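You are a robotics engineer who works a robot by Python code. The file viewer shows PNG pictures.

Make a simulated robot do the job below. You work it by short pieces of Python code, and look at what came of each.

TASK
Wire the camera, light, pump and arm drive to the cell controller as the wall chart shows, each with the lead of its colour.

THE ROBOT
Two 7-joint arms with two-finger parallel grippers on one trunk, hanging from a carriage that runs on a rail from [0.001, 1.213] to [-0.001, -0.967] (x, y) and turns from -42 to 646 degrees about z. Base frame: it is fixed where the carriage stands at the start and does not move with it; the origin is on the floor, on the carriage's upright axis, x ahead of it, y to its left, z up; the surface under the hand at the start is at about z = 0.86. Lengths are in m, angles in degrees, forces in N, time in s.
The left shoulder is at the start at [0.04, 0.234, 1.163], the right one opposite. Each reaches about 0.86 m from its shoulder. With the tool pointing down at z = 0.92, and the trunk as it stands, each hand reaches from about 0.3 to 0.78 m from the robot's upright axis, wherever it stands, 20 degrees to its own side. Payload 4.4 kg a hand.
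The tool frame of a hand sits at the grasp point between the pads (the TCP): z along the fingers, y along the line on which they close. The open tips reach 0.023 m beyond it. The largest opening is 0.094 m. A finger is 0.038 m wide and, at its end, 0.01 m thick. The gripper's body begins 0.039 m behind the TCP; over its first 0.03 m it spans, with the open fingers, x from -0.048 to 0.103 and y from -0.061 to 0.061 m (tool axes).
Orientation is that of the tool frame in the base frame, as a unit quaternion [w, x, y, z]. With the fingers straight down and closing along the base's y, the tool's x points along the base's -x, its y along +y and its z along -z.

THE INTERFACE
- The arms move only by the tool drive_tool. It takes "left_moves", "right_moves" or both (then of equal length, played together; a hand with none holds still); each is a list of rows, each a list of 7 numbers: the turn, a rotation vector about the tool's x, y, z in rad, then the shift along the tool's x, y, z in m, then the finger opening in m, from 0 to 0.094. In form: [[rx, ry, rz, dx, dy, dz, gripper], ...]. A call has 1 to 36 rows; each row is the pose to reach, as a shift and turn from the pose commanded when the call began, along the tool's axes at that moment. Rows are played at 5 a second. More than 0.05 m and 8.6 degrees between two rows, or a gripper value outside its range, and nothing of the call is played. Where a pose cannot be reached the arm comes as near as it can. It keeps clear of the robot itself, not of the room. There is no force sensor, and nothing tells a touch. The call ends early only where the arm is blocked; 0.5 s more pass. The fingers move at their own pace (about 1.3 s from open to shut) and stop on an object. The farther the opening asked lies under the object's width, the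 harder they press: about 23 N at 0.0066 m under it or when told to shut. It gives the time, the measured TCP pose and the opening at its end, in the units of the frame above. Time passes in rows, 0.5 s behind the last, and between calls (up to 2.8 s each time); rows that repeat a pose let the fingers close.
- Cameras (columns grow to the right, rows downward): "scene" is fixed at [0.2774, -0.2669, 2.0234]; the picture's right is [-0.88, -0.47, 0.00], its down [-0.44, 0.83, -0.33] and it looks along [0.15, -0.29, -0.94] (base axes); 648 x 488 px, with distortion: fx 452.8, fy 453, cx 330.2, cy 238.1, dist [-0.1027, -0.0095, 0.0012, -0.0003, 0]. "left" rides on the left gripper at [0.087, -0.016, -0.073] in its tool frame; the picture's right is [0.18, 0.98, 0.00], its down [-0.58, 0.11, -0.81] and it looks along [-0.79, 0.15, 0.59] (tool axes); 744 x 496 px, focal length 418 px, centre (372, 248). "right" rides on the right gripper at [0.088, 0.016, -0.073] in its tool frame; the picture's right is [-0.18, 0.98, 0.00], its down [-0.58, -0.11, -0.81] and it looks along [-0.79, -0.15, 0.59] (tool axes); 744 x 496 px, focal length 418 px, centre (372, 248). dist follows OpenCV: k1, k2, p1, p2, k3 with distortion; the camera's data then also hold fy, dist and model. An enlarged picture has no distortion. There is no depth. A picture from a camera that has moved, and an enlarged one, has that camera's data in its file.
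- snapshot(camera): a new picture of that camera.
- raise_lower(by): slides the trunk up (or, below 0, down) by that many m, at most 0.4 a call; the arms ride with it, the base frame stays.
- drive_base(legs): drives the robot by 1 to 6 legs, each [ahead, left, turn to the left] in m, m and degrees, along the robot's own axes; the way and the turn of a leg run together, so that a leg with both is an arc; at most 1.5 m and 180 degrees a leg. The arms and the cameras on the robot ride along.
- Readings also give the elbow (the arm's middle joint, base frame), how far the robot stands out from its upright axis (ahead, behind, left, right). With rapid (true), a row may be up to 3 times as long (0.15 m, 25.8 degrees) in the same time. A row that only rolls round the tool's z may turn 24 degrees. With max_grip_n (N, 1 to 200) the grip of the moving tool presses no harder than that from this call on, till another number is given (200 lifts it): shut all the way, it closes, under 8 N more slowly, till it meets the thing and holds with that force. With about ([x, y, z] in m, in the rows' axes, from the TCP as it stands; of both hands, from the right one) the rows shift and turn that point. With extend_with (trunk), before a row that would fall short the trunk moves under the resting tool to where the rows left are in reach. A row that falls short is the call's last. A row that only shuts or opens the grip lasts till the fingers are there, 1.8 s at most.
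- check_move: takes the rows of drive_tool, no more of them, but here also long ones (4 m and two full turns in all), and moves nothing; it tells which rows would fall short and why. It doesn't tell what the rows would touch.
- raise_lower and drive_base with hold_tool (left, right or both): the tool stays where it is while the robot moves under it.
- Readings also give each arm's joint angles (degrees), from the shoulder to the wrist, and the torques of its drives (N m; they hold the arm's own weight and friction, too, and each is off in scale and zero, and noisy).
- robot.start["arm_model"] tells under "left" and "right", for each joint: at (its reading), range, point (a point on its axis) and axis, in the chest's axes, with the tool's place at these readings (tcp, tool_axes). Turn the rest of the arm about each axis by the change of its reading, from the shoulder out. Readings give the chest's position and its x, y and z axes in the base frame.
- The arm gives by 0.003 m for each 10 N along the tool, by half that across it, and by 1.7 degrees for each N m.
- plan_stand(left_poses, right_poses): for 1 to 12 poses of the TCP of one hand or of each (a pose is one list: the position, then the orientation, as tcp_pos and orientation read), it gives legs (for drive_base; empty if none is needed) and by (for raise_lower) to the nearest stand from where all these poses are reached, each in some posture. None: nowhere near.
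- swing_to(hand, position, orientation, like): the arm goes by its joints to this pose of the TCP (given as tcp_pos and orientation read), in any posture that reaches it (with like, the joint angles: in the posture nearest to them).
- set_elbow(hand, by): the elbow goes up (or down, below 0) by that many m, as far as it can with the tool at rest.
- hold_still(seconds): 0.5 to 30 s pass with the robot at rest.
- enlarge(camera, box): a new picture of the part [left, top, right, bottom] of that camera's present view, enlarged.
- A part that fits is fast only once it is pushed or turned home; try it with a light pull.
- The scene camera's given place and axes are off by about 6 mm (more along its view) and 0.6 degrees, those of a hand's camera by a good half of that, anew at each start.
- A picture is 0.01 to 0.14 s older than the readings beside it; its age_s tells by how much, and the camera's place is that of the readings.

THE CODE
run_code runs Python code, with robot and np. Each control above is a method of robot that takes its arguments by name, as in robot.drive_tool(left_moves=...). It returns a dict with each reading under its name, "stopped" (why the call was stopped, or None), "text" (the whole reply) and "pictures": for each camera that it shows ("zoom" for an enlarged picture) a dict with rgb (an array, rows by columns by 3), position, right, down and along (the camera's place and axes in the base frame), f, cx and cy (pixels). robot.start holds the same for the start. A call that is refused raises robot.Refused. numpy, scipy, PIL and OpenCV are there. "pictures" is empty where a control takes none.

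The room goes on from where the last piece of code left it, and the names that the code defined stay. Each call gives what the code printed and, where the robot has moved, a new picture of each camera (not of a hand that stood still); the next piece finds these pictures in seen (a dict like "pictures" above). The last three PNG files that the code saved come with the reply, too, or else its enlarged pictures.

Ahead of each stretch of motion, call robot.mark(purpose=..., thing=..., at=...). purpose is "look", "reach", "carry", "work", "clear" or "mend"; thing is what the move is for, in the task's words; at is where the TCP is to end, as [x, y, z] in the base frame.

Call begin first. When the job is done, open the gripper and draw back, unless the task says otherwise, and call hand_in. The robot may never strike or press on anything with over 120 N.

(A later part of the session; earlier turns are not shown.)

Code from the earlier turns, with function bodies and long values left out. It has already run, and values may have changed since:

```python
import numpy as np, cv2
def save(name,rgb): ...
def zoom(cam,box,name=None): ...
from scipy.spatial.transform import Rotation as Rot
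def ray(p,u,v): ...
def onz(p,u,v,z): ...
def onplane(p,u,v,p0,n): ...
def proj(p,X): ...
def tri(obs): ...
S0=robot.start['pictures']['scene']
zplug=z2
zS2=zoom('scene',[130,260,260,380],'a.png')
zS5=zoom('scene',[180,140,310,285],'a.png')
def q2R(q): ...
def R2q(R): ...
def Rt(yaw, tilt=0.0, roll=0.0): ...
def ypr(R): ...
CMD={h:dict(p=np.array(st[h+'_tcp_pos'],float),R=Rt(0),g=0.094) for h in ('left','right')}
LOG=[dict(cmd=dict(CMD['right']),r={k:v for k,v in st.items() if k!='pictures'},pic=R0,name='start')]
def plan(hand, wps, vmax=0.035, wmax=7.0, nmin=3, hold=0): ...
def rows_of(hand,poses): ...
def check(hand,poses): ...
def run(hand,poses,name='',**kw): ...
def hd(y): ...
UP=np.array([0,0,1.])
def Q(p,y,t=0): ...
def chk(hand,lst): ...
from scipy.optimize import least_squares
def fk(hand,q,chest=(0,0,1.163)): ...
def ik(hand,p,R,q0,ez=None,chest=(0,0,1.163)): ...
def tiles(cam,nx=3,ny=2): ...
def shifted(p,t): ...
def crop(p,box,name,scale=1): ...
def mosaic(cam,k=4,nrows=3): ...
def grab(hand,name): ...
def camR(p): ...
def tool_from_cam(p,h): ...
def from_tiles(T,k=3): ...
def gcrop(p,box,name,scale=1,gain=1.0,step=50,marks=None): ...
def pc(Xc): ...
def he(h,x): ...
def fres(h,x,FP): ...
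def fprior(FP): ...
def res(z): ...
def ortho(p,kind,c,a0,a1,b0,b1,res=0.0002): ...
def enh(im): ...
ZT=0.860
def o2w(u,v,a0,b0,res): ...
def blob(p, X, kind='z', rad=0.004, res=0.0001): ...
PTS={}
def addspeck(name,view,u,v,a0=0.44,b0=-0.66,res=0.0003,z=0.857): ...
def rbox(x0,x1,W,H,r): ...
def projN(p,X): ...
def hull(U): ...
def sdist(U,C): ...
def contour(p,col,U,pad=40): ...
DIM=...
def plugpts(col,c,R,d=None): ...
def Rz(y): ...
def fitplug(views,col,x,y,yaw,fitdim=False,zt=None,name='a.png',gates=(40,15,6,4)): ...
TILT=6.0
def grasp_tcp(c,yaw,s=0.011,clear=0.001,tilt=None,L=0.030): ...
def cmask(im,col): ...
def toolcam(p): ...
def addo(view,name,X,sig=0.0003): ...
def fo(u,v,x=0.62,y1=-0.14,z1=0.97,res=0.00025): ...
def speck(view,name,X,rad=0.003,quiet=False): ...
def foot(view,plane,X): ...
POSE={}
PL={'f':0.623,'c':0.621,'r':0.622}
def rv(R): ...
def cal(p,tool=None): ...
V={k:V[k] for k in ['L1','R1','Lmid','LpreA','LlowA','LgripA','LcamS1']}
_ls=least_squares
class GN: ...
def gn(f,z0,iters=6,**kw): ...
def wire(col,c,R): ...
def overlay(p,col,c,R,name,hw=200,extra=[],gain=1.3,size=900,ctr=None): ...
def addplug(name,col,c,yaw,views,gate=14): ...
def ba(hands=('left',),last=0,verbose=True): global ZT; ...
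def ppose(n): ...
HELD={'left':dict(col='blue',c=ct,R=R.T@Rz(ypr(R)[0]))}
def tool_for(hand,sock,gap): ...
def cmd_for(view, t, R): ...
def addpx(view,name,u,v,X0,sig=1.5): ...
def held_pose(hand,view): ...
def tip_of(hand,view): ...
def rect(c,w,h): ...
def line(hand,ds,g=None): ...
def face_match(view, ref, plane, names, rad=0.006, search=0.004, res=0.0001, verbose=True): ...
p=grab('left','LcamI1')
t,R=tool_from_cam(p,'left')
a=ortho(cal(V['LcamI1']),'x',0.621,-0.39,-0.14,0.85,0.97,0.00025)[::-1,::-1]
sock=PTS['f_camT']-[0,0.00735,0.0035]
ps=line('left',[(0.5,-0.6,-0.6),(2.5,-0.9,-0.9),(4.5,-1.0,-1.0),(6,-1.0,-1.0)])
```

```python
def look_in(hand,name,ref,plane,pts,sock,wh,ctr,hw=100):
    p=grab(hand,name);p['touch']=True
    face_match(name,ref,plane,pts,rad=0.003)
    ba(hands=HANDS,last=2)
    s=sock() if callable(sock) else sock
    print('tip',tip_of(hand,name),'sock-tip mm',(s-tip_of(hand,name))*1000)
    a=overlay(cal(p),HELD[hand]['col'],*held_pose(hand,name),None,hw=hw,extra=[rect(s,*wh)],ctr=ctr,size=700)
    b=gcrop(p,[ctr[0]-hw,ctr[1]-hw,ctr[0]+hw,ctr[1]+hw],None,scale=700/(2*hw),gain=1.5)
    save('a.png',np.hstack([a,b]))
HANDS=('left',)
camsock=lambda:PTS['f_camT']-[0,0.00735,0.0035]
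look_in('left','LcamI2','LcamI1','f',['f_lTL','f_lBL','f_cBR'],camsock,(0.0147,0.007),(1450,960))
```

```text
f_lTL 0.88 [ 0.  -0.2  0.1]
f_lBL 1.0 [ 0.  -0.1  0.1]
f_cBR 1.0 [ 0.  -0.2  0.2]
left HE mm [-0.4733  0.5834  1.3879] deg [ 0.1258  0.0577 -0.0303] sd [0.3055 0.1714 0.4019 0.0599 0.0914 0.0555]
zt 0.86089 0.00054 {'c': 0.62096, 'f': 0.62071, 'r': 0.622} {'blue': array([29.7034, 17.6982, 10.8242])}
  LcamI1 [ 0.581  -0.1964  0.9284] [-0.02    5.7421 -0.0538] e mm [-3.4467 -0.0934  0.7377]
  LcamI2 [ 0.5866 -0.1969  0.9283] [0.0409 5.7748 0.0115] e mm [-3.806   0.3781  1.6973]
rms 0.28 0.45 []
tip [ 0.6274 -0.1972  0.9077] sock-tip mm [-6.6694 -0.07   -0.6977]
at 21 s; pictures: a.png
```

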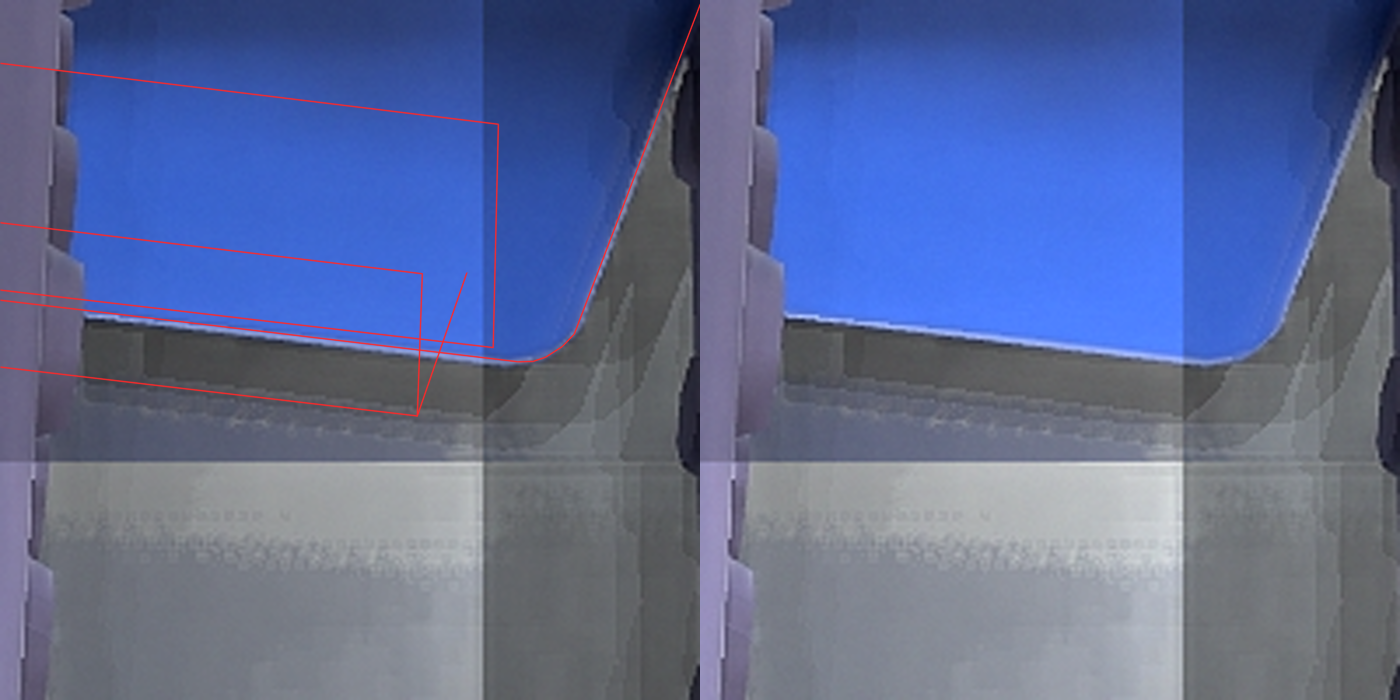

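```python
ps=line('left',[(2.5,0,-0.2),(5,-0.2,-0.5),(7,-0.3,-0.7)])
r=run('left',ps,'camI3')
```

```text
camI3 t 22.0 stopped None n 3 tcp [ 0.5882 -0.1976  0.9289] err mm [-9.2152  0.0122  2.9788] ypr [-0.1196  5.1584 -0.1093] open 0.0172
   joints [80.2, 53.0, -86.7, 85.5, 81.8, -80.4, 32.8] tq [27.54, -0.63, 13.34, -3.25, -1.83, 2.09, -0.01] elbow [0.2835, -0.0469, 1.1198] chest [-0.0037, -0.5638, 1.1625]
at 22 s; pictures: scene
```

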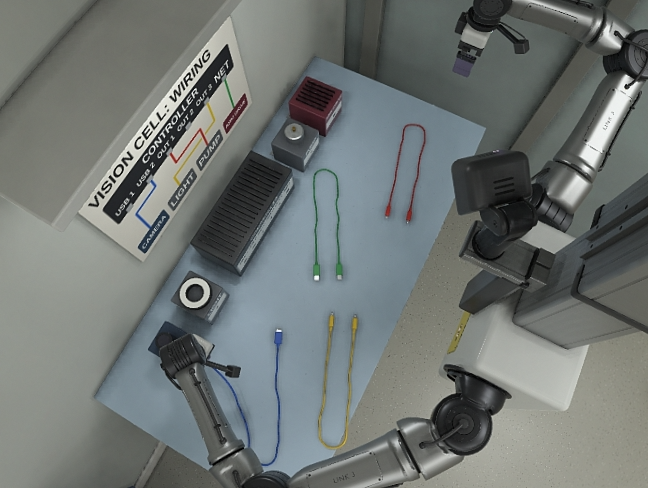

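```python
look_in('left','LcamI3','LcamI2','f',['f_lTL','f_lBL','f_cBR'],camsock,(0.0147,0.007),(1450,960))
```

```text
f_lTL 0.99 [0.  0.1 0.3]
f_lBL 1.0 [0.  0.  0.2]
f_cBR 1.0 [0.  0.2 0. ]
left HE mm [-0.4845  0.5771  1.4027] deg [ 0.1225  0.0567 -0.0315] sd [0.2998 0.171  0.4    0.0597 0.0912 0.0554]
zt 0.86096 0.00054 {'c': 0.62094, 'f': 0.62068, 'r': 0.622} {'blue': array([29.6957, 17.6926, 10.8185])}
  LcamI2 [ 0.5865 -0.1969  0.9284] [0.042  5.7727 0.001 ] e mm [-3.8726  0.3756  1.7836]
  LcamI3 [ 0.5882 -0.1969  0.9279] [-0.0721  5.2578 -0.1533] e mm [-9.2281  0.7204  1.9598]
rms 0.29 0.45 []
tip [ 0.6288 -0.1973  0.9068] sock-tip mm [-8.0831  0.0174  0.1662]
at 22 s; pictures: a.png
```

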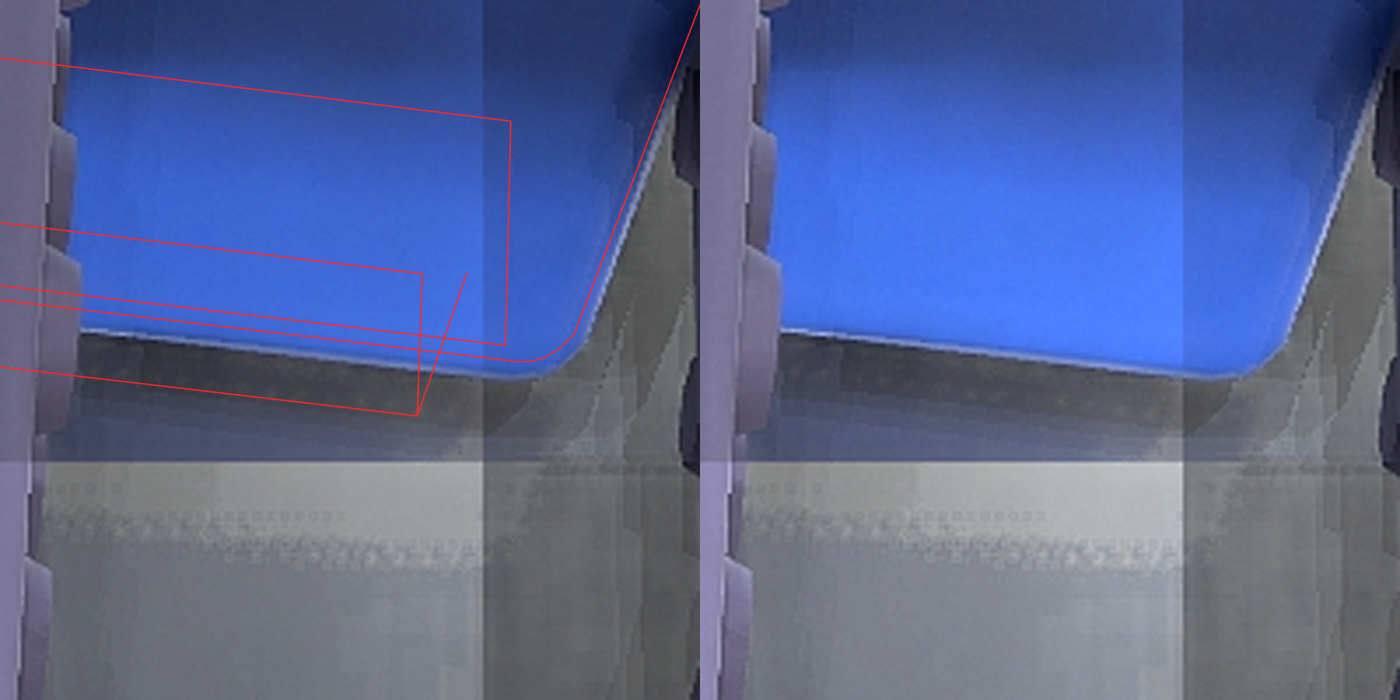

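```python
ps=line('left',[(2,0,-0.3),(4,0,-0.6)])
r=run('left',ps,'camI4')
```

```text
camI4 t 22.7 stopped None n 2 tcp [ 0.5905 -0.1964  0.927 ] err mm [-10.9152   1.2122   1.6788] ypr [-0.2487  4.9303 -0.4481] open 0.0173
   joints [80.1, 52.4, -86.6, 84.3, 82.1, -80.5, 32.1] tq [29.39, -1.51, 14.64, -3.71, -2.24, 2.47, 0.09] elbow [0.2882, -0.051, 1.1197] chest [-0.0041, -0.564, 1.1624]
at 23 s; pictures: scene, left
```

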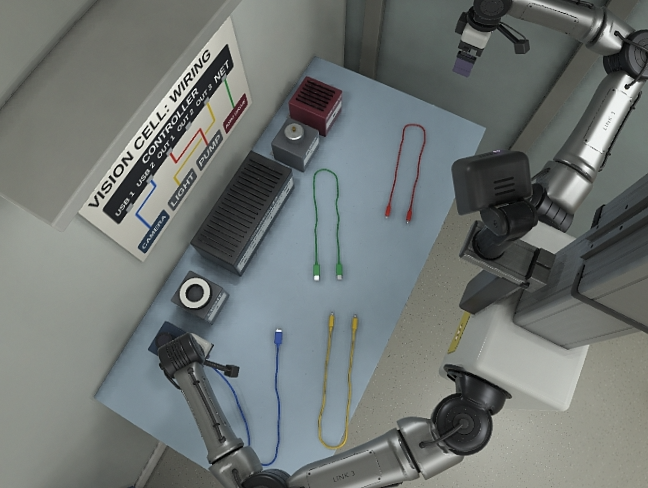

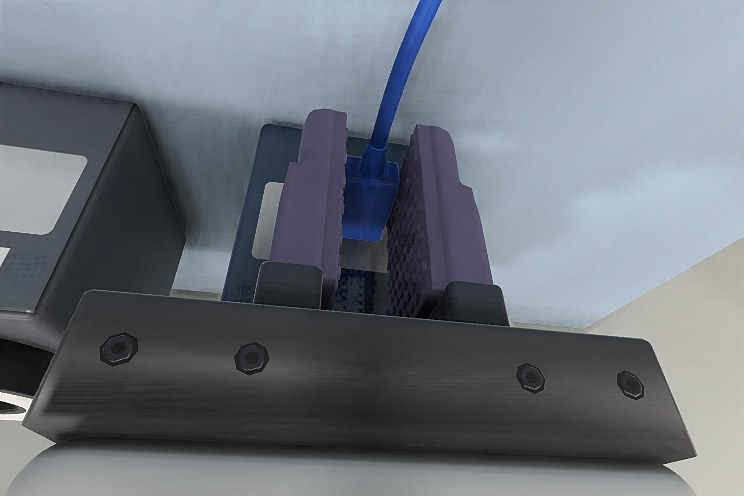

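```python
look_in('left','LcamI4','LcamI3','f',['f_lTL','f_lBL','f_cBR'],camsock,(0.0147,0.007),(1450,960))
```

```text
f_lTL 0.99 [0.  0.1 0.1]
f_lBL 1.0 [0.  0.1 0.1]
f_cBR 0.99 [0.  0.2 0.1]
left HE mm [-0.4829  0.5703  1.4046] deg [ 0.12    0.0556 -0.0334] sd [0.2956 0.1707 0.3986 0.0596 0.091  0.0553]
zt 0.86099 0.00053 {'c': 0.62093, 'f': 0.62066, 'r': 0.622} {'blue': array([29.6922, 17.6899, 10.8159])}
  LcamI3 [ 0.5881 -0.1969  0.9279] [-0.073   5.2576 -0.1566] e mm [-9.2735  0.7516  2.0097]
  LcamI4 [ 0.591  -0.1967  0.9265] [-0.1826  4.9509 -0.3394] e mm [-10.4362   0.962    1.1764]
rms 0.29 0.45 []
tip [ 0.6314 -0.1972  0.9053] sock-tip mm [-10.7805  -0.0508   1.8005]
at 23 s; pictures: a.png
```

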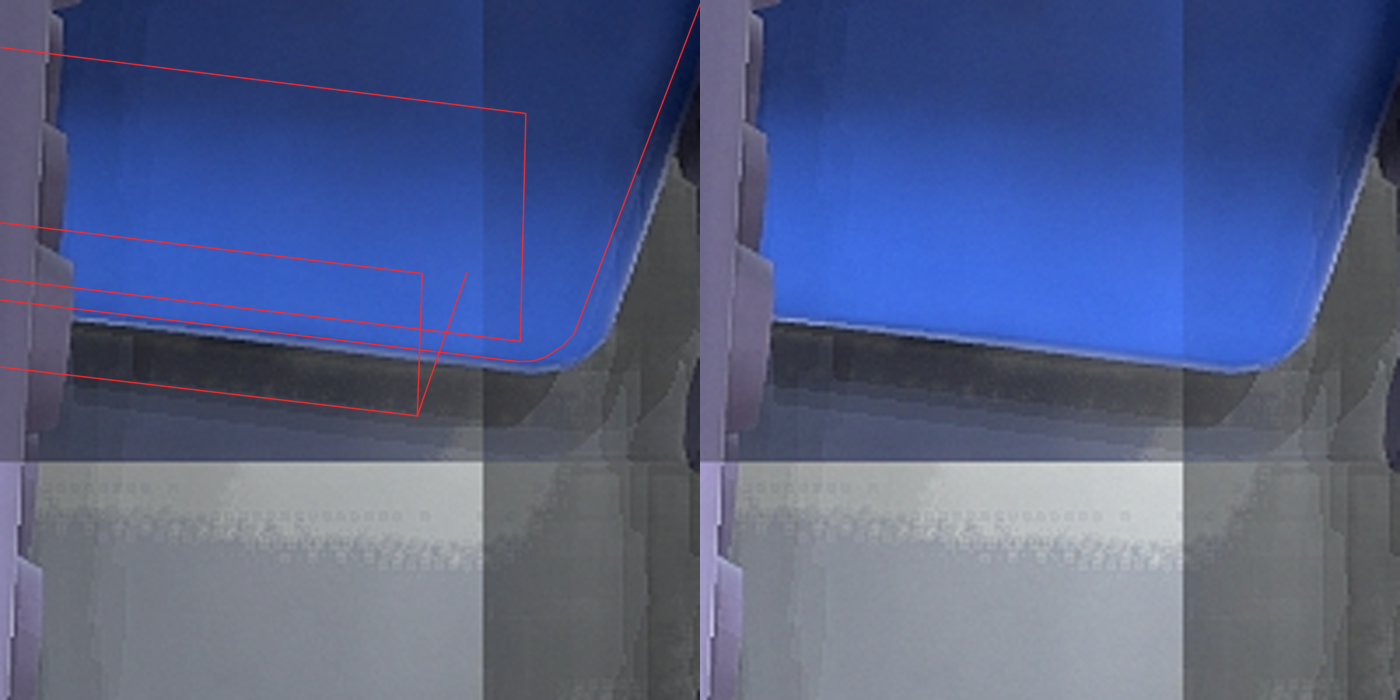

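```python
ps=line('left',[(-4,0.5,0.5),(-9,1.3,1.0),(-13,1.5,1.2),(-14.5,1.5,1.2)])
r=run('left',ps,'camP')
```

```text
camP t 23.8 stopped None n 4 tcp [ 0.5888 -0.1966  0.926 ] err mm [ 1.8848 -0.4878 -0.5212] ypr [-0.1391  6.1887 -0.4513] open 0.0173
   joints [79.5, 53.8, -86.4, 86.7, 81.0, -79.4, 33.2] tq [28.55, 4.81, 13.81, 1.6, 0.28, -0.95, 0.05] elbow [0.2822, -0.0447, 1.1209] chest [0.0008, -0.565, 1.1623]
at 24 s; pictures: scene, right
```

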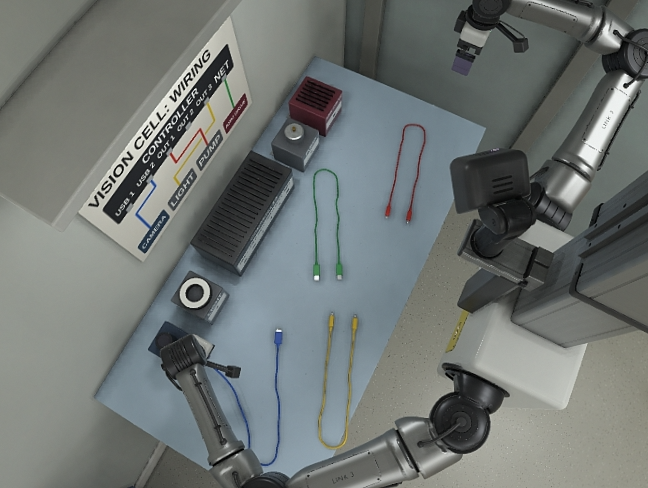

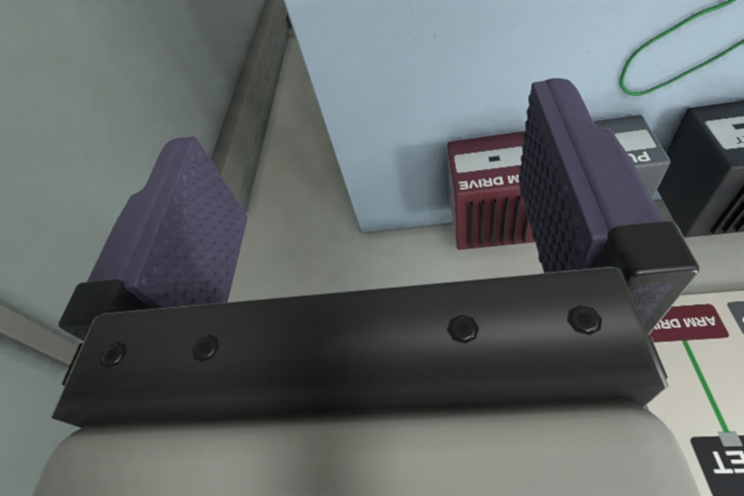

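```python
look_in('left','LcamP','LcamI3','f',['f_lTL','f_lBL','f_cBR'],camsock,(0.0147,0.007),(1450,960))
```

```text
f_lTL 0.97 [0.  0.  1.8]
f_lBL 1.0 [0.  0.  2.2]
f_cBR 0.99 [ 0.  -0.7  2.1]
left HE mm [-0.4743  0.5696  1.4036] deg [ 0.1173  0.0533 -0.0318] sd [0.2925 0.1705 0.3976 0.0594 0.0909 0.0553]
zt 0.86111 0.00052 {'c': 0.62092, 'f': 0.62068, 'r': 0.622} {'blue': array([29.6836, 17.683 , 10.808 ])}
  LcamI4 [ 0.591  -0.1967  0.9266] [-0.1794  4.9518 -0.3471] e mm [-10.3882   0.8958   1.2587]
  LcamP [ 0.5899 -0.1968  0.9256] [-0.1684  6.3011 -0.3649] e mm [ 2.9369 -0.6658 -0.8863]
rms 0.29 0.46 []
tip [ 0.6308 -0.1973  0.9053] sock-tip mm [-10.1232   0.0052   1.8109]
at 24 s; pictures: a.png
```

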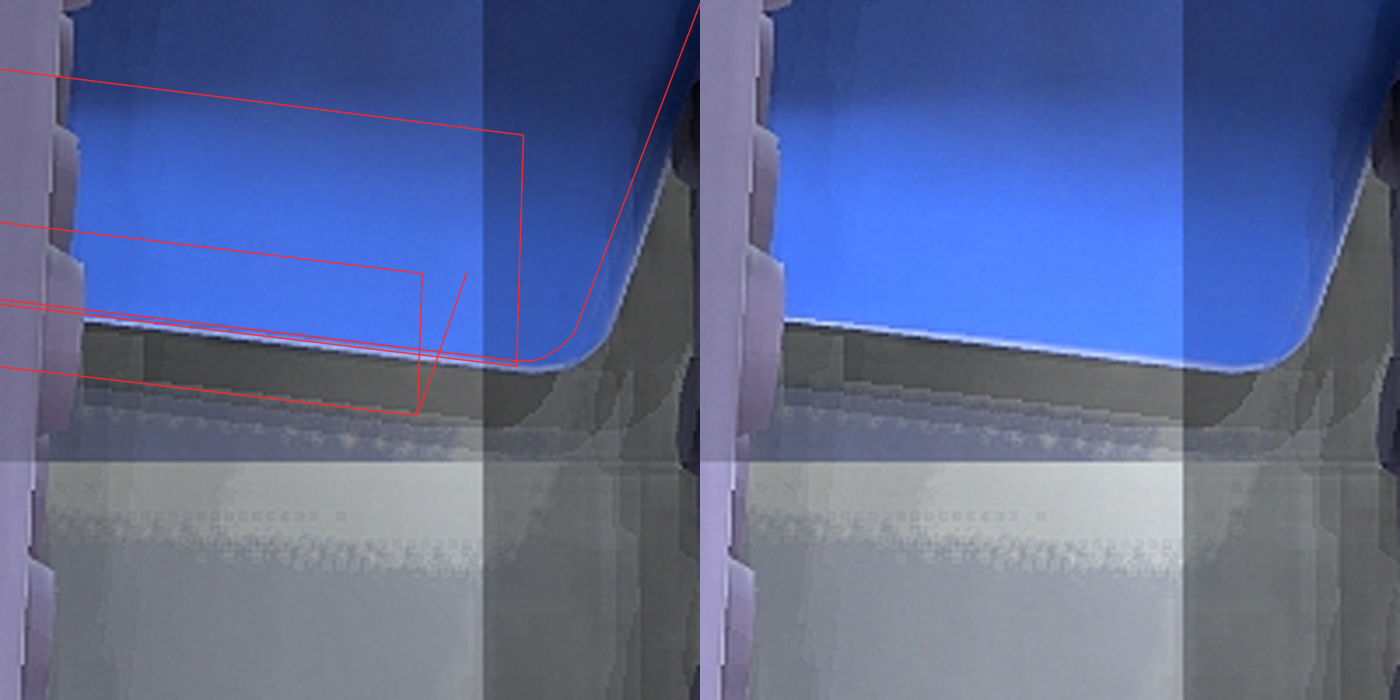

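```python
ps=line('left',[(2,0,-0.1),(3.8,0,-0.2)])
r=run('left',ps,'camN')
```

```text
camN t 24.4 stopped None n 2 tcp [ 0.5887 -0.1966  0.9261] err mm [-2.0152 -0.4878 -0.2212] ypr [-0.1326  6.0741 -0.3371] open 0.0173
   joints [79.6, 53.5, -86.3, 86.3, 81.1, -79.6, 33.0] tq [29.71, 2.5, 14.16, 0.79, -0.14, -0.39, 0.05] elbow [0.28, -0.0477, 1.1181] chest [-0.0008, -0.5647, 1.1631]
at 24 s; pictures: scene
```

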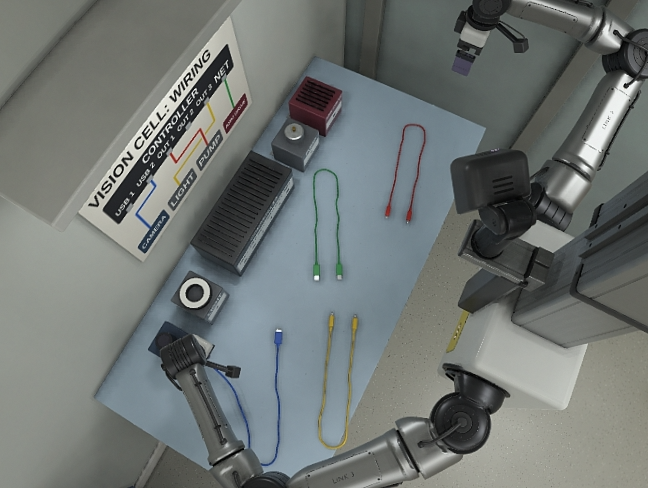

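```python
look_in('left','LcamN','LcamI3','f',['f_lTL','f_lBL','f_cBR'],camsock,(0.0147,0.007),(1450,960))
def front_edge(view,y,col='blue',plane='f',z0=0.9,z1=0.925):
    im=ortho(cal(V[view]),'x',PL[plane],y-0.002,y+0.002,z0,z1,0.00002);m=cmask(im,col).mean(1)>0.5
    return z0+np.nonzero(m)[0].max()*0.00002
for v in ['LcamI2','LcamI3','LcamI4','LcamP','LcamN']: print(v,(front_edge(v,-0.195)-camsock()[2])*1000)
```

```text
f_lTL 0.97 [ 0.   0.9 -0.5]
f_lBL 1.0 [ 0.   0.9 -0.2]
f_cBR 0.99 [ 0.   0.3 -0.2]
left HE mm [-0.4578  0.5736  1.3888] deg [ 0.1192  0.0524 -0.0306] sd [0.29   0.1703 0.3967 0.0594 0.0908 0.0552]
zt 0.86106 0.00052 {'c': 0.62094, 'f': 0.6207, 'r': 0.622} {'blue': array([29.6904, 17.6875, 10.8123])}
  LcamP [ 0.5899 -0.1968  0.9256] [-0.1658  6.3    -0.3647] e mm [ 2.9845 -0.6472 -0.9489]
  LcamN [ 0.5899 -0.1968  0.9256] [-0.1709  6.1324 -0.3452] e mm [-0.7921 -0.6805 -0.7433]
rms 0.28 0.46 []
tip [ 0.6308 -0.1973  0.9052] sock-tip mm [-10.1112   0.0421   1.9451]
LcamI2 17.88551375417469
LcamI3 17.88551375417469
LcamI4 17.88551375417469
LcamP 17.785513754174698
LcamN 17.74551375417466
at 24 s; pictures: a.png
```

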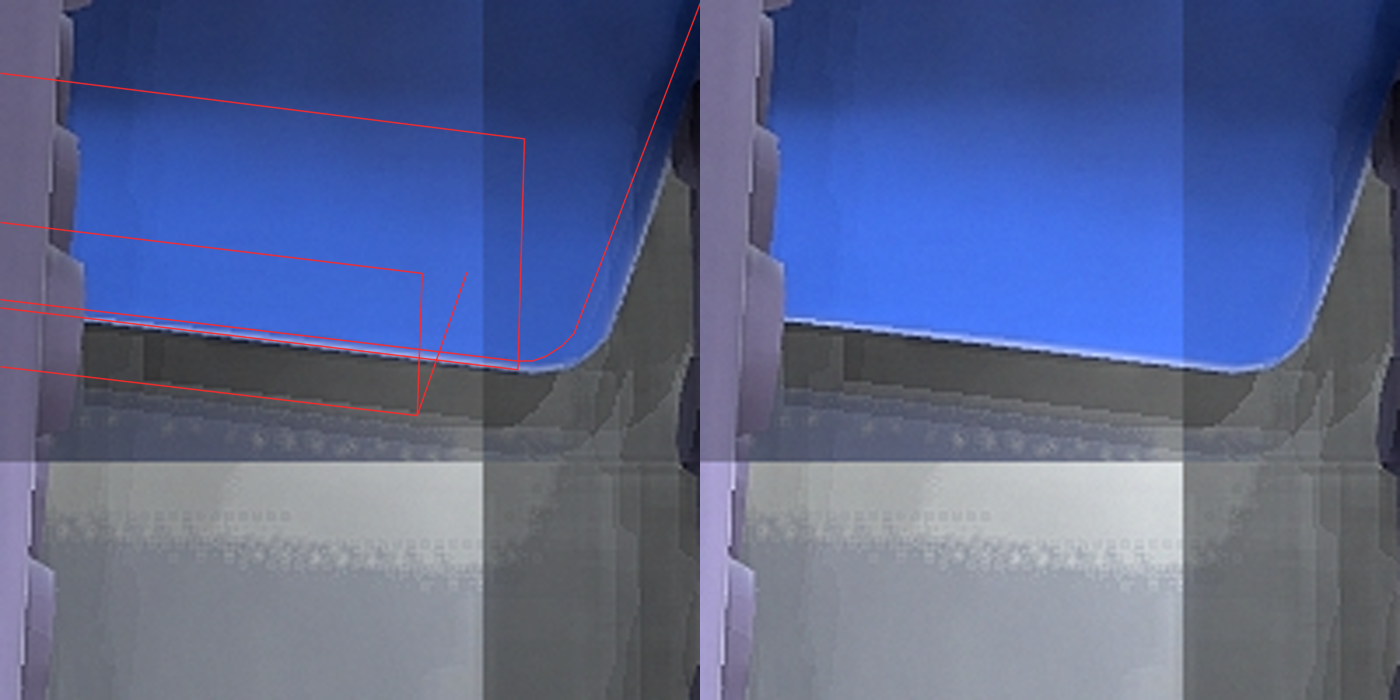

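```python
ps=line('left',[(3,0,0),(6,-0.3,0),(8,-0.5,0),(8,-0.5,0),(5,-0.3,0),(2,-0.2,0)])
r=run('left',ps,'camR')
```

```text
camR t 25.8 stopped None n 6 tcp [ 0.5903 -0.1982  0.9274] err mm [-2.4152 -1.8878  1.0788] ypr [-0.1313  5.6165 -0.3377] open 0.0173
   joints [79.6, 53.2, -86.1, 85.6, 81.3, -80.1, 32.7] tq [29.07, 2.58, 14.67, -0.1, -0.8, 0.45, 0.06] elbow [0.2864, -0.0482, 1.1196] chest [-0.0011, -0.5639, 1.1625]
at 26 s; pictures: scene
```

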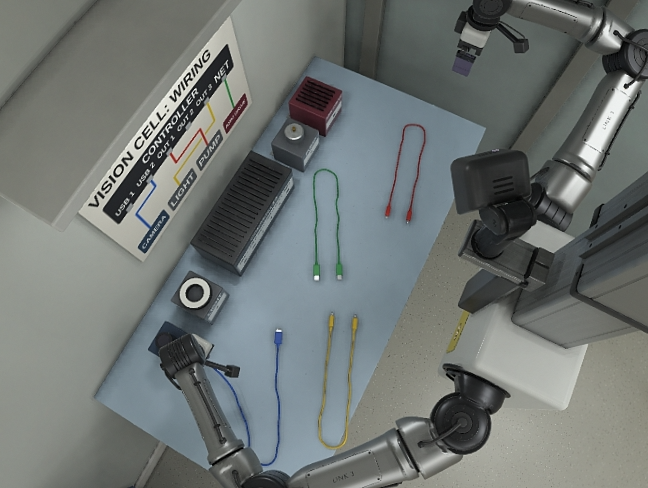

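```python
look_in('left','LcamR','LcamI3','f',['f_lTL','f_lBL','f_cBR'],camsock,(0.0147,0.007),(1450,960))
def front_edge(view,y,zs,col='blue',plane='f'):
    im=ortho(cal(V[view]),'x',PL[plane],y-0.002,y+0.002,zs-0.002,zs+0.012,0.00002);m=cmask(im,col).mean(1)>0.5
    return -2+np.nonzero(m)[0].max()*0.02
for v in ['LcamI2','LcamI3','LcamI4','LcamP','LcamN','LcamR']: print(v,front_edge(v,-0.195,camsock()[2]))
# correct the scene camera with points known from the left camera
SC=[(zS5,(328,405),PTS['c_USB1']),(zS5,(358,357),PTS['c_USB2']),(zS5,(387,310),PTS['c_OUT1']),(zS5,(415,263),PTS['c_OUT2']),(zS5,(443,218),PTS['c_OUT3']),(zS2,(423,186),PTS['f_light']),(zS2,(310,373),camsock())]
def scal(p,x=None):
    x=SX if x is None else x;Rr=Rot.from_rotvec(x[3:]).as_matrix();q=dict(p)
    q.update(position=np.array(p['position'])+x[:3],right=Rr@p['right'],down=Rr@p['down'],along=Rr@p['along']);return q
SX=np.zeros(6)
for n in ('blueA','blueB'):
    c,Rp=ppose(n);cs,ys=fitplug([zplug],'blue',c[0]+0.005,c[1]+0.003,-85,name=None,gates=(60,25,8,4))
    SC.append((zplug,proj(zplug,cs),c))
s=least_squares(lambda x:np.r_[np.concatenate([proj(scal(p,x),X)-np.array(uv) for p,uv,X in SC]),x[:3]/0.008,x[3:]/0.01],SX,x_scale=1e-3)
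SX=s.x;print(SX,s.fun.round(1))
zs=zoom('scene',[235,300,335,375])
c0=onz(scal(S0),278,338,0.866);print(c0)
cB,yB=fitplug([scal(zs)],'blue',c0[0],c0[1],-62,name='b.png',gates=(60,25,8,4))
```

```text
f_lTL 0.99 [ 0.  -0.3 -0.7]
f_lBL 1.0 [ 0.  -0.3 -0.9]
f_cBR 0.99 [ 0.   0.1 -0.8]
left HE mm [-0.4932  0.5737  1.4143] deg [ 0.1194  0.0554 -0.0312] sd [0.2881 0.1702 0.3961 0.0593 0.0908 0.0552]
zt 0.86106 0.00052 {'c': 0.62091, 'f': 0.62067, 'r': 0.622} {'blue': array([29.6852, 17.6847, 10.8104])}
  LcamN [ 0.5899 -0.1968  0.9256] [-0.1737  6.1321 -0.3459] e mm [-0.8638 -0.7132 -0.7184]
  LcamR [ 0.5907 -0.1968  0.9262] [-0.114   5.6315 -0.2782] e mm [-1.9953 -0.4909 -0.1593]
rms 0.28 0.46 []
tip [ 0.6314 -0.1973  0.9054] sock-tip mm [-10.7629  -0.0529   1.7135]
LcamI2 3.9000000000000004
LcamI3 4.48
LcamI4 4.34
LcamP 3.54
LcamN 3.4400000000000004
LcamR 4.22
blue centre [ 0.5249 -0.3835] yaw -84.09 dims [29.6852 17.6847 10.8104] rms 1.92 n 111
blue centre [ 0.4656 -0.3899] yaw -83.31 dims [29.6852 17.6847 10.8104] rms 1.93 n 113
[ 0.0049 -0.0123  0.0146  0.0031  0.0113  0.003 ] [-0.1  3.3 -0.   2.5  0.4  1.8  1.3  2.1  1.6  1.3 -3.1  2.8 -4.9  1.6
  3.3 -6.1  1.5 -5.   0.6 -1.5  1.8  0.3  1.1  0.3]
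[ 0.4532 -0.3378  0.866 ]
blue centre [ 0.4494 -0.3317] yaw -63.81 dims [29.6852 17.6847 10.8104] rms 2.44 n 163
at 26 s; pictures: a.png, b.png
```

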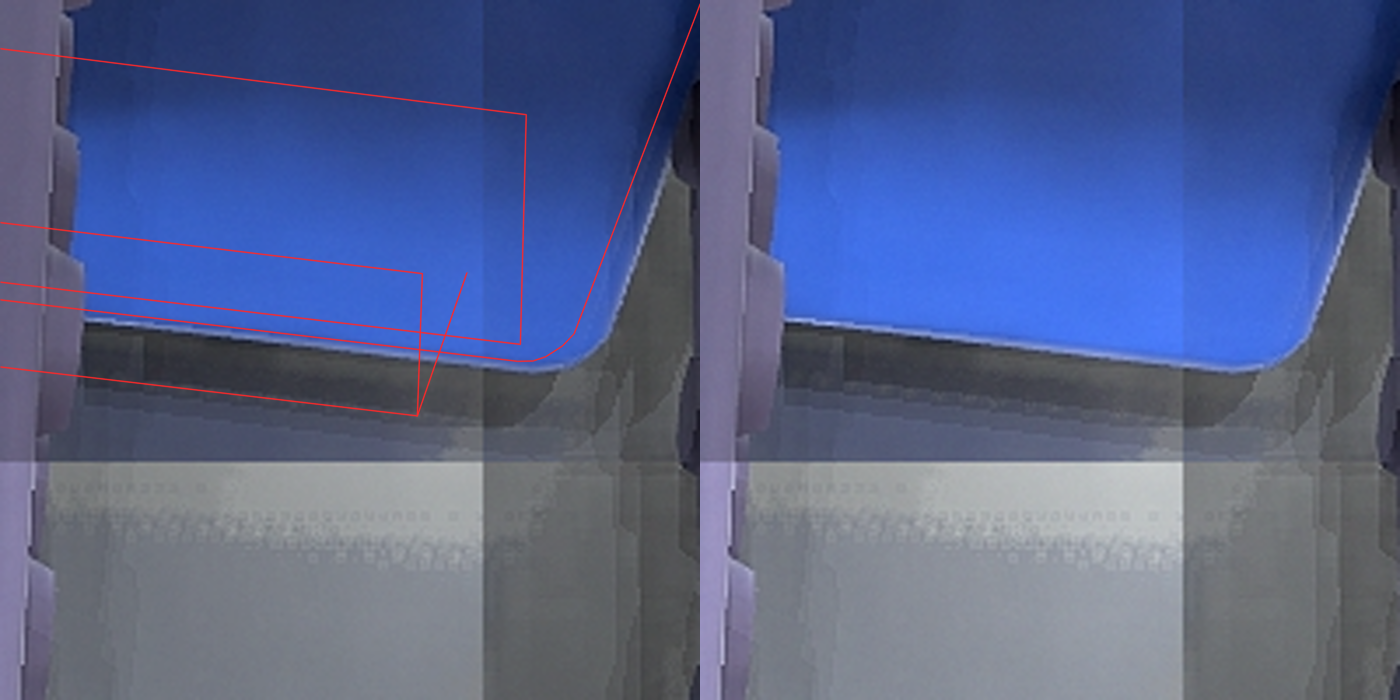

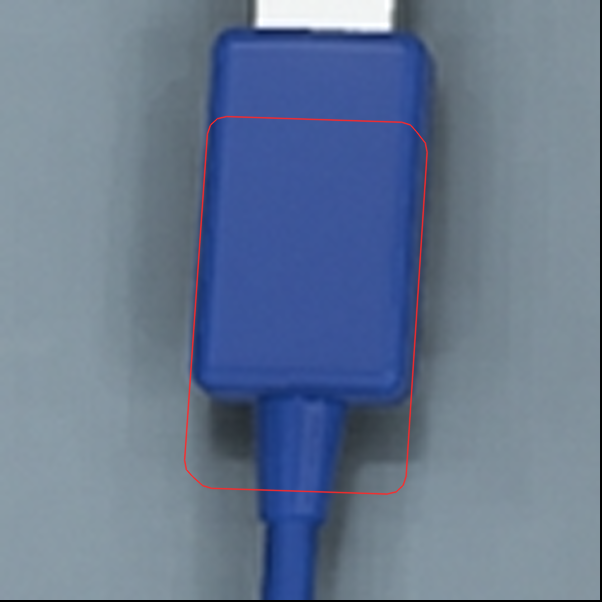

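```python
def initplug(p,col,x,y,yaw,span=0.012,yspan=15):
    # search the plug's pose by the overlap of its outline with the colour mask
    U=projN(p,plugpts(col,np.array([x,y,ZT+0.005]),Rz(yaw)));k=np.ptp(U,axis=0).max()
    x0,y0=np.maximum(U.min(0)-0.8*k,0).astype(int);x1,y1=(U.max(0)+0.8*k).astype(int)
    sc=min(1.0,90/k);m=cv2.resize(cmask(p['rgb'][y0:y1,x0:x1],col).astype(np.float32),None,fx=sc,fy=sc,interpolation=cv2.INTER_AREA)
    best=(-1,)
    for dy in np.arange(-yspan,yspan+1,3):
        c=np.array([x,y,ZT+DIM[col][2]/2]);Hh=(hull(projN(p,plugpts(col,c,Rz(yaw+dy))))[1]-[x0,y0])*sc
        o=np.floor(Hh.min(0))-4;sz=np.ceil(Hh.max(0)-o).astype(int)+4
        T=np.zeros((sz[1],sz[0]),np.float32);cv2.fillPoly(T,[np.round((Hh-o)*16).astype(np.int32)],1.0,cv2.LINE_8,4)
        T=T-0.5*(cv2.dilate(T,np.ones((7,7)))-T)
        if T.shape[0]>m.shape[0] or T.shape[1]>m.shape[1]: continue
        s=cv2.matchTemplate(m,T,cv2.TM_CCORR)/T.clip(0).sum();_,v,_,ij=cv2.minMaxLoc(s)
        if v>best[0]:
            u=proj(p,c)+(np.array(ij)-o)/sc;best=(v,onz(p,u[0],u[1],c[2]),yaw+dy)
    return best
def findplug(p,col,x,y,yaw,name='a.png',fitdim=False,yspan=15):
    v,c,yw=initplug(p,col,x,y,yaw,yspan=yspan)
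    return fitplug([p],col,c[0],c[1],yw,name=name,gates=(12,8,5,4),fitdim=fitdim)
SC=SC[:7]
for n in ('blueA','blueB'):
    c,Rp=ppose(n);cs,ys=findplug(zplug,'blue',c[0]+0.005,c[1]+0.003,-85,name=None)
    SC.append((zplug,proj(zplug,cs),c))
def scfit():
    global SX
    s=least_squares(lambda x:np.r_[np.concatenate([proj(scal(p,x),X)-np.array(uv) for p,uv,X in SC]),x[:3]/0.008,x[3:]/0.01],SX,x_scale=1e-3)
    SX=s.x;print(SX,s.fun.round(1))
scfit()
cB,yB=findplug(scal(zs),'blue',0.453,-0.338,-64,name='b.png')
zz=zoom('scene',[180,290,380,488],'a.png')
```

```text
blue centre [ 0.5258 -0.3912] yaw -83.98 dims [29.6852 17.6847 10.8104] rms 1.01 n 162
blue centre [ 0.4665 -0.3976] yaw -83.59 dims [29.6852 17.6847 10.8104] rms 1.0 n 165
[-0.0062  0.0052  0.0124 -0.0057  0.0006 -0.0105] [ 0.5  0.5 -0.1 -0.3 -0.3 -0.9 -0.2 -0.6 -0.6 -1.2  0.1 -0.3  0.5 -1.
  0.5  1.6 -0.7  1.1 -0.8  0.7  1.5 -0.6  0.1 -1.1]
blue centre [ 0.453  -0.3334] yaw -64.47 dims [29.6852 17.6847 10.8104] rms 1.19 n 228
at 26 s; pictures: b.png, a.png
```

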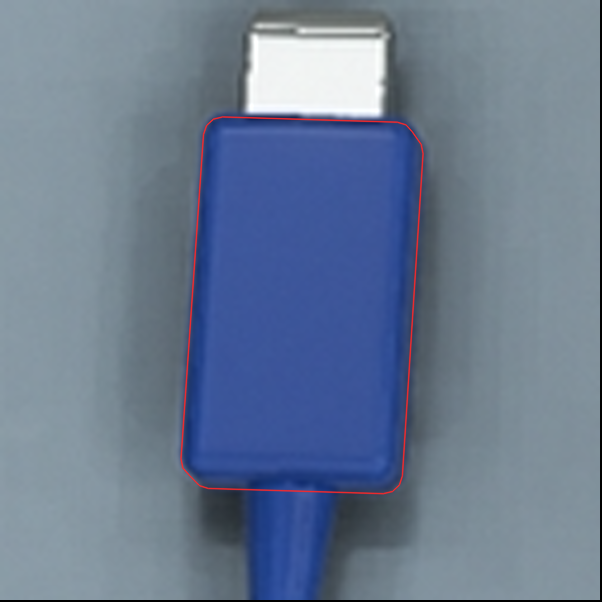

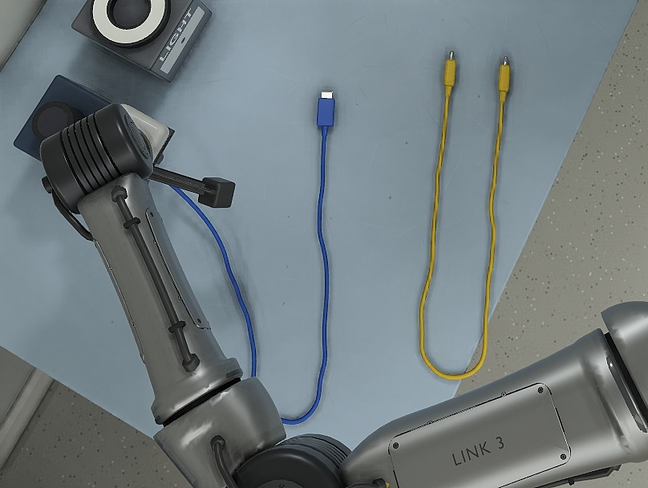

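```python
EF={'left':np.array([-0.0004,-0.001,0.0004]),'right':np.zeros(3)}
def release(hand,g=0.034):
    c=CMD[hand];return [(c['p']-[0.001,0,0],c['R'],g)]
def then(hand,first,wps,**kw):
    keep=CMD[hand];CMD[hand]=dict(p=first[-1][0],R=first[-1][1],g=first[-1][2])
    try: return first+plan(hand,wps,**kw)
    finally: CMD[hand]=keep
c=CMD['left']['p'].copy()
robot.mark(purpose='clear',thing='blue plug in the camera',at=[float(x) for x in c+[-0.025,0,0.035]])
c_=CMD['left']
r=run('left',[(c_['p'],c_['R'],0.034)]+line('left',[(-2,0,3),(-8,0,14),(-20,-1,30)],g=0.034),'relA')
g=grasp_tcp(cB,yB,clear=0.0012)-EF['left'];print(g)
robot.mark(purpose='reach',thing='blue lead, second plug',at=[float(x) for x in g])
ps=plan('left',[(g+[0.025,0.035,0.065],(yB+15,TILT),0.036),(g+0.025*UP,(yB-0.15,TILT),0.036)],vmax=0.03,hold=1)
print(len(ps),check('left',ps))
r=run('left',ps,'lowB')
```

```text
relA t 27.8 stopped None n 4 tcp [ 0.5717 -0.1981  0.9574] err mm [-1.0152 -0.7878  1.0788] ypr [-0.1267  6.1884 -0.2226] open 0.034
   joints [83.3, 56.4, -87.2, 91.8, 82.7, -82.3, 35.6] tq [25.75, 1.26, 13.41, -0.39, -0.11, -0.07, 0.05] elbow [0.274, -0.0344, 1.1368] chest [-0.0012, -0.5642, 1.1609]
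[ 0.446  -0.3168  0.8867]
15 every row is in reach
lowB t 31.0 stopped None n 15 tcp [ 0.4446 -0.3176  0.912 ] err mm [-1.3652 -0.8176  0.2788] ypr [-64.8019   5.9803  -0.0073] open 0.0358
   joints [77.4, 57.5, -90.1, 119.5, 79.0, -78.0, -2.2] tq [21.88, 1.83, 11.13, 0.75, -0.15, 0.08, -0.02] elbow [0.2613, -0.0307, 1.1135] chest [-0.0008, -0.5647, 1.1637]
at 31 s; pictures: scene, left
```

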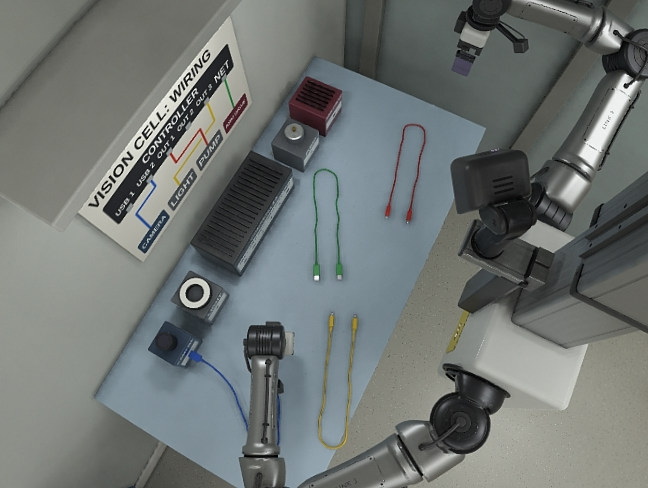

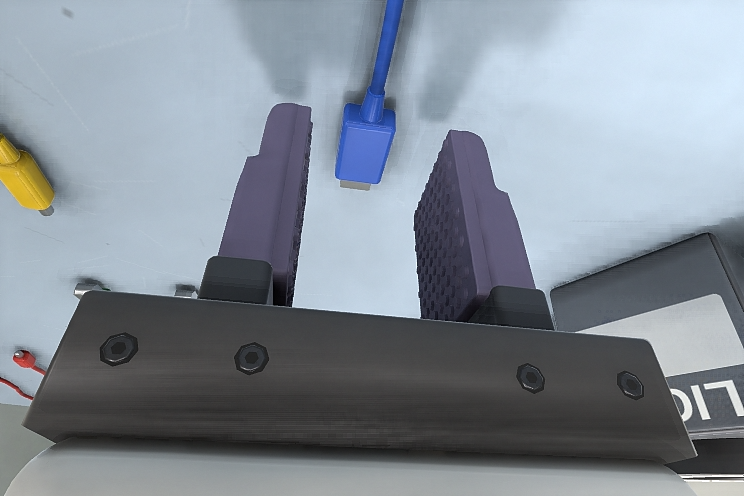

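```python
p=grab('left','LlowB')
t,R=tool_from_cam(p,'left');print(t,ypr(R),'cmd',p['cmd']['p'])
c2,y2=findplug(cal(p),'blue',cB[0],cB[1],yB,name='a.png')
zz=zoom('scene',[160,325,240,385],'b.png')
a=ortho(cal(p),'z',ZT,0.40,0.64,-0.60,-0.28,0.0003)
save('c.png',enh(a))
```

```text
[ 0.445  -0.317   0.9116] [-64.6688   6.1562   0.1206] cmd [ 0.446  -0.3168  0.9117]
blue centre [ 0.4516 -0.3314] yaw -63.79 dims [29.6852 17.6847 10.8104] rms 1.5 n 756
at 31 s; pictures: a.png, b.png, c.png
```

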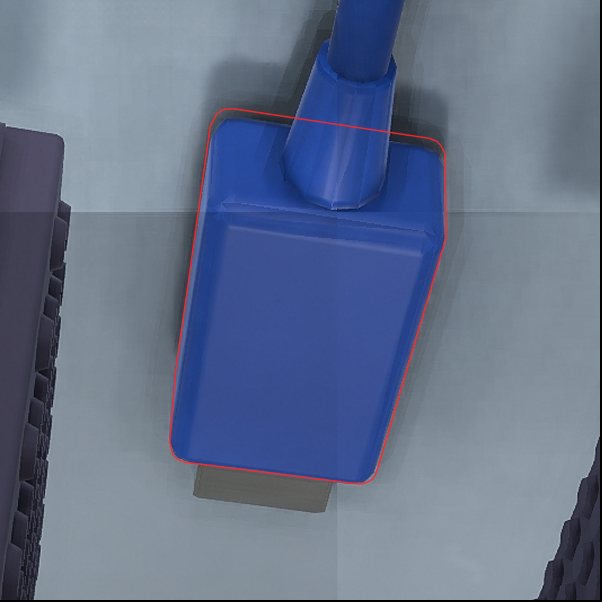

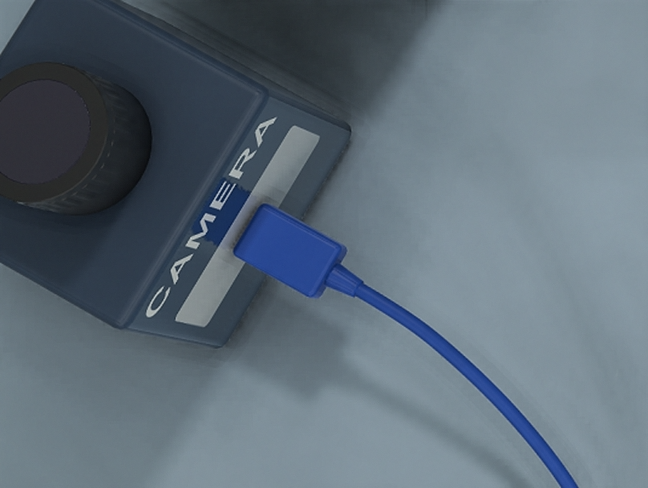

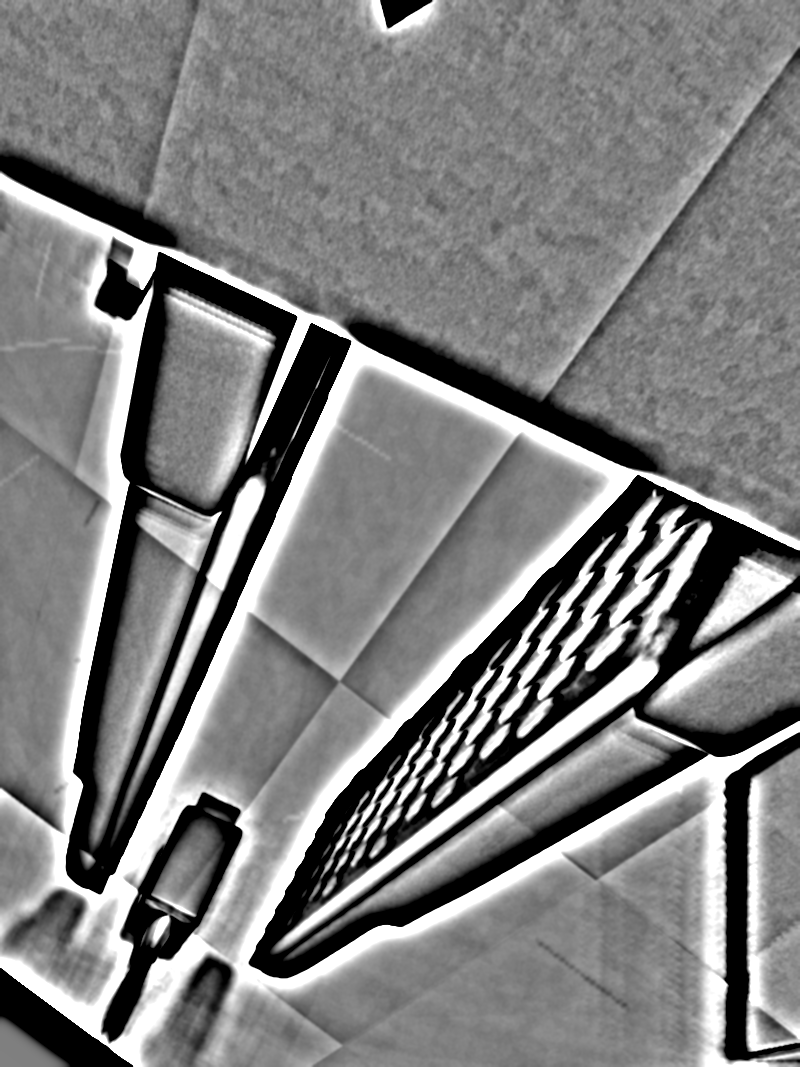

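```python
def grip(hand,view,c,yaw,z,name,g0=None,s=0.011):
    p=V[view];t,R=POSE[view] if view in POSE else tool_from_cam(p,hand)
    want=grasp_tcp(c,yaw,s=s);g=CMD[hand]['p']+(want-t);g[2]=z
    yw=ypr(CMD[hand]['R'])[0]+(yaw-ypr(R)[0])
    print('shift mm',(g-CMD[hand]['p'])*1000,'yaw',yw)
    ps=plan(hand,[(g,(yw,TILT),CMD[hand]['g']-0.003 if g0 is None else g0)],vmax=0.012)
    ps+=[(ps[-1][0],ps[-1][1],0.0)]
    return run(hand,ps,name)
r=grip('left','LlowB',[0.4519,-0.332,0.866],-63.9,0.8857,'gripB')
```

```text
shift mm [ -0.7506   0.4906 -26.0212] yaw -63.846791144090936
gripB t 32.7 stopped None n 5 tcp [ 0.4444 -0.316   0.8862] err mm [-0.8146  0.2919  0.5   ] ypr [-63.5513   5.9548   0.1829] open 0.017
   joints [74.6, 57.2, -91.1, 118.4, 76.0, -75.7, -1.4] tq [21.74, 2.72, 11.24, 1.68, -0.1, 0.01, 0.02] elbow [0.2586, -0.0332, 1.1018] chest [-0.0007, -0.5646, 1.1637]
at 33 s; pictures: scene, left
```

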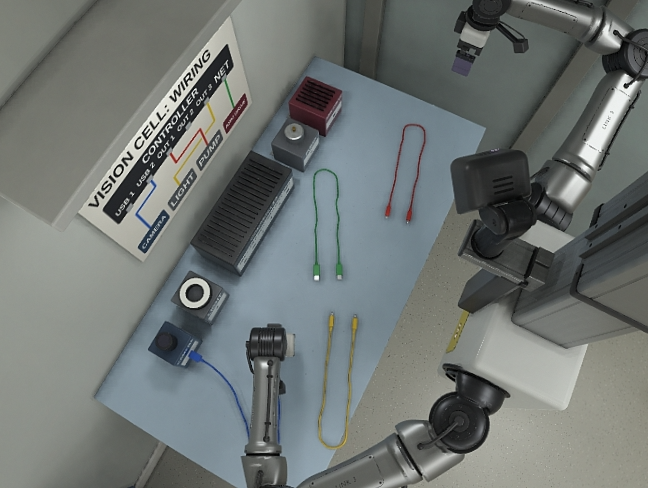

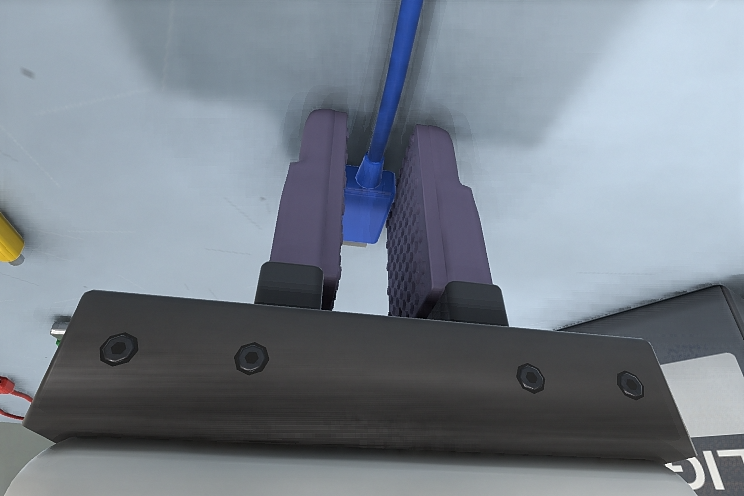

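```python
p=grab('left','LgripB')
A=V['LgripA']['rgb'][560:1060,1300:1700].astype(float);B=V['LgripB']['rgb'][560:1060,1300:1700].astype(float)
save('c.png',cv2.resize(np.clip(np.hstack([A,B])*1.5,0,255).astype(np.uint8),None,fx=1.8,fy=1.8))
def fit_held(hand,view,col,c0,R0_,name='a.png',free=(0,1),sig=(0.002,0.001,0.0004,0.01)):
    # refine the plug's place in the tool frame: along, across, up (in plug axes) and pitch
    P=toolcam(V[view]);z=np.zeros(4)
    def pose(z): return c0+R0_@z[:3],R0_@Rot.from_rotvec([0,z[3],0]).as_matrix()
    for gate in (25,12,6,4):
        U=projN(P,plugpts(col,*pose(z)));C=contour(P,col,U);C=C[np.abs(sdist(U,C))<gate]
        # drop the part hidden by the near finger
        s=_ls(lambda z:np.r_[(sdist(projN(P,plugpts(col,*pose(z))),C)+1.0)/4,z/np.array(sig)],z,loss='soft_l1',x_scale=1e-3);z=s.x
    print('held fit mm',z[:3]*1000,'pitch',np.degrees(z[3]),'n',len(C))
    c,R=pose(z)
    if name: overlay(P,col,c,R,name,hw=250,ctr=(1480,800))
    return c,R
HA=dict(HELD['left'])
ca,Ra=fit_held('left','LgripA','blue',HA['c'],HA['R'],name='b.png')
cb,Rb=fit_held('left','LgripB','blue',HA['c'],HA['R'])
```

```text
held fit mm [ 6.2983  2.3369 -4.8688] pitch -5.408853007370507 n 413
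held fit mm [1.6773 0.0578 0.5135] pitch 0.7642690499166721 n 537
at 33 s; pictures: c.png, b.png, a.png
```

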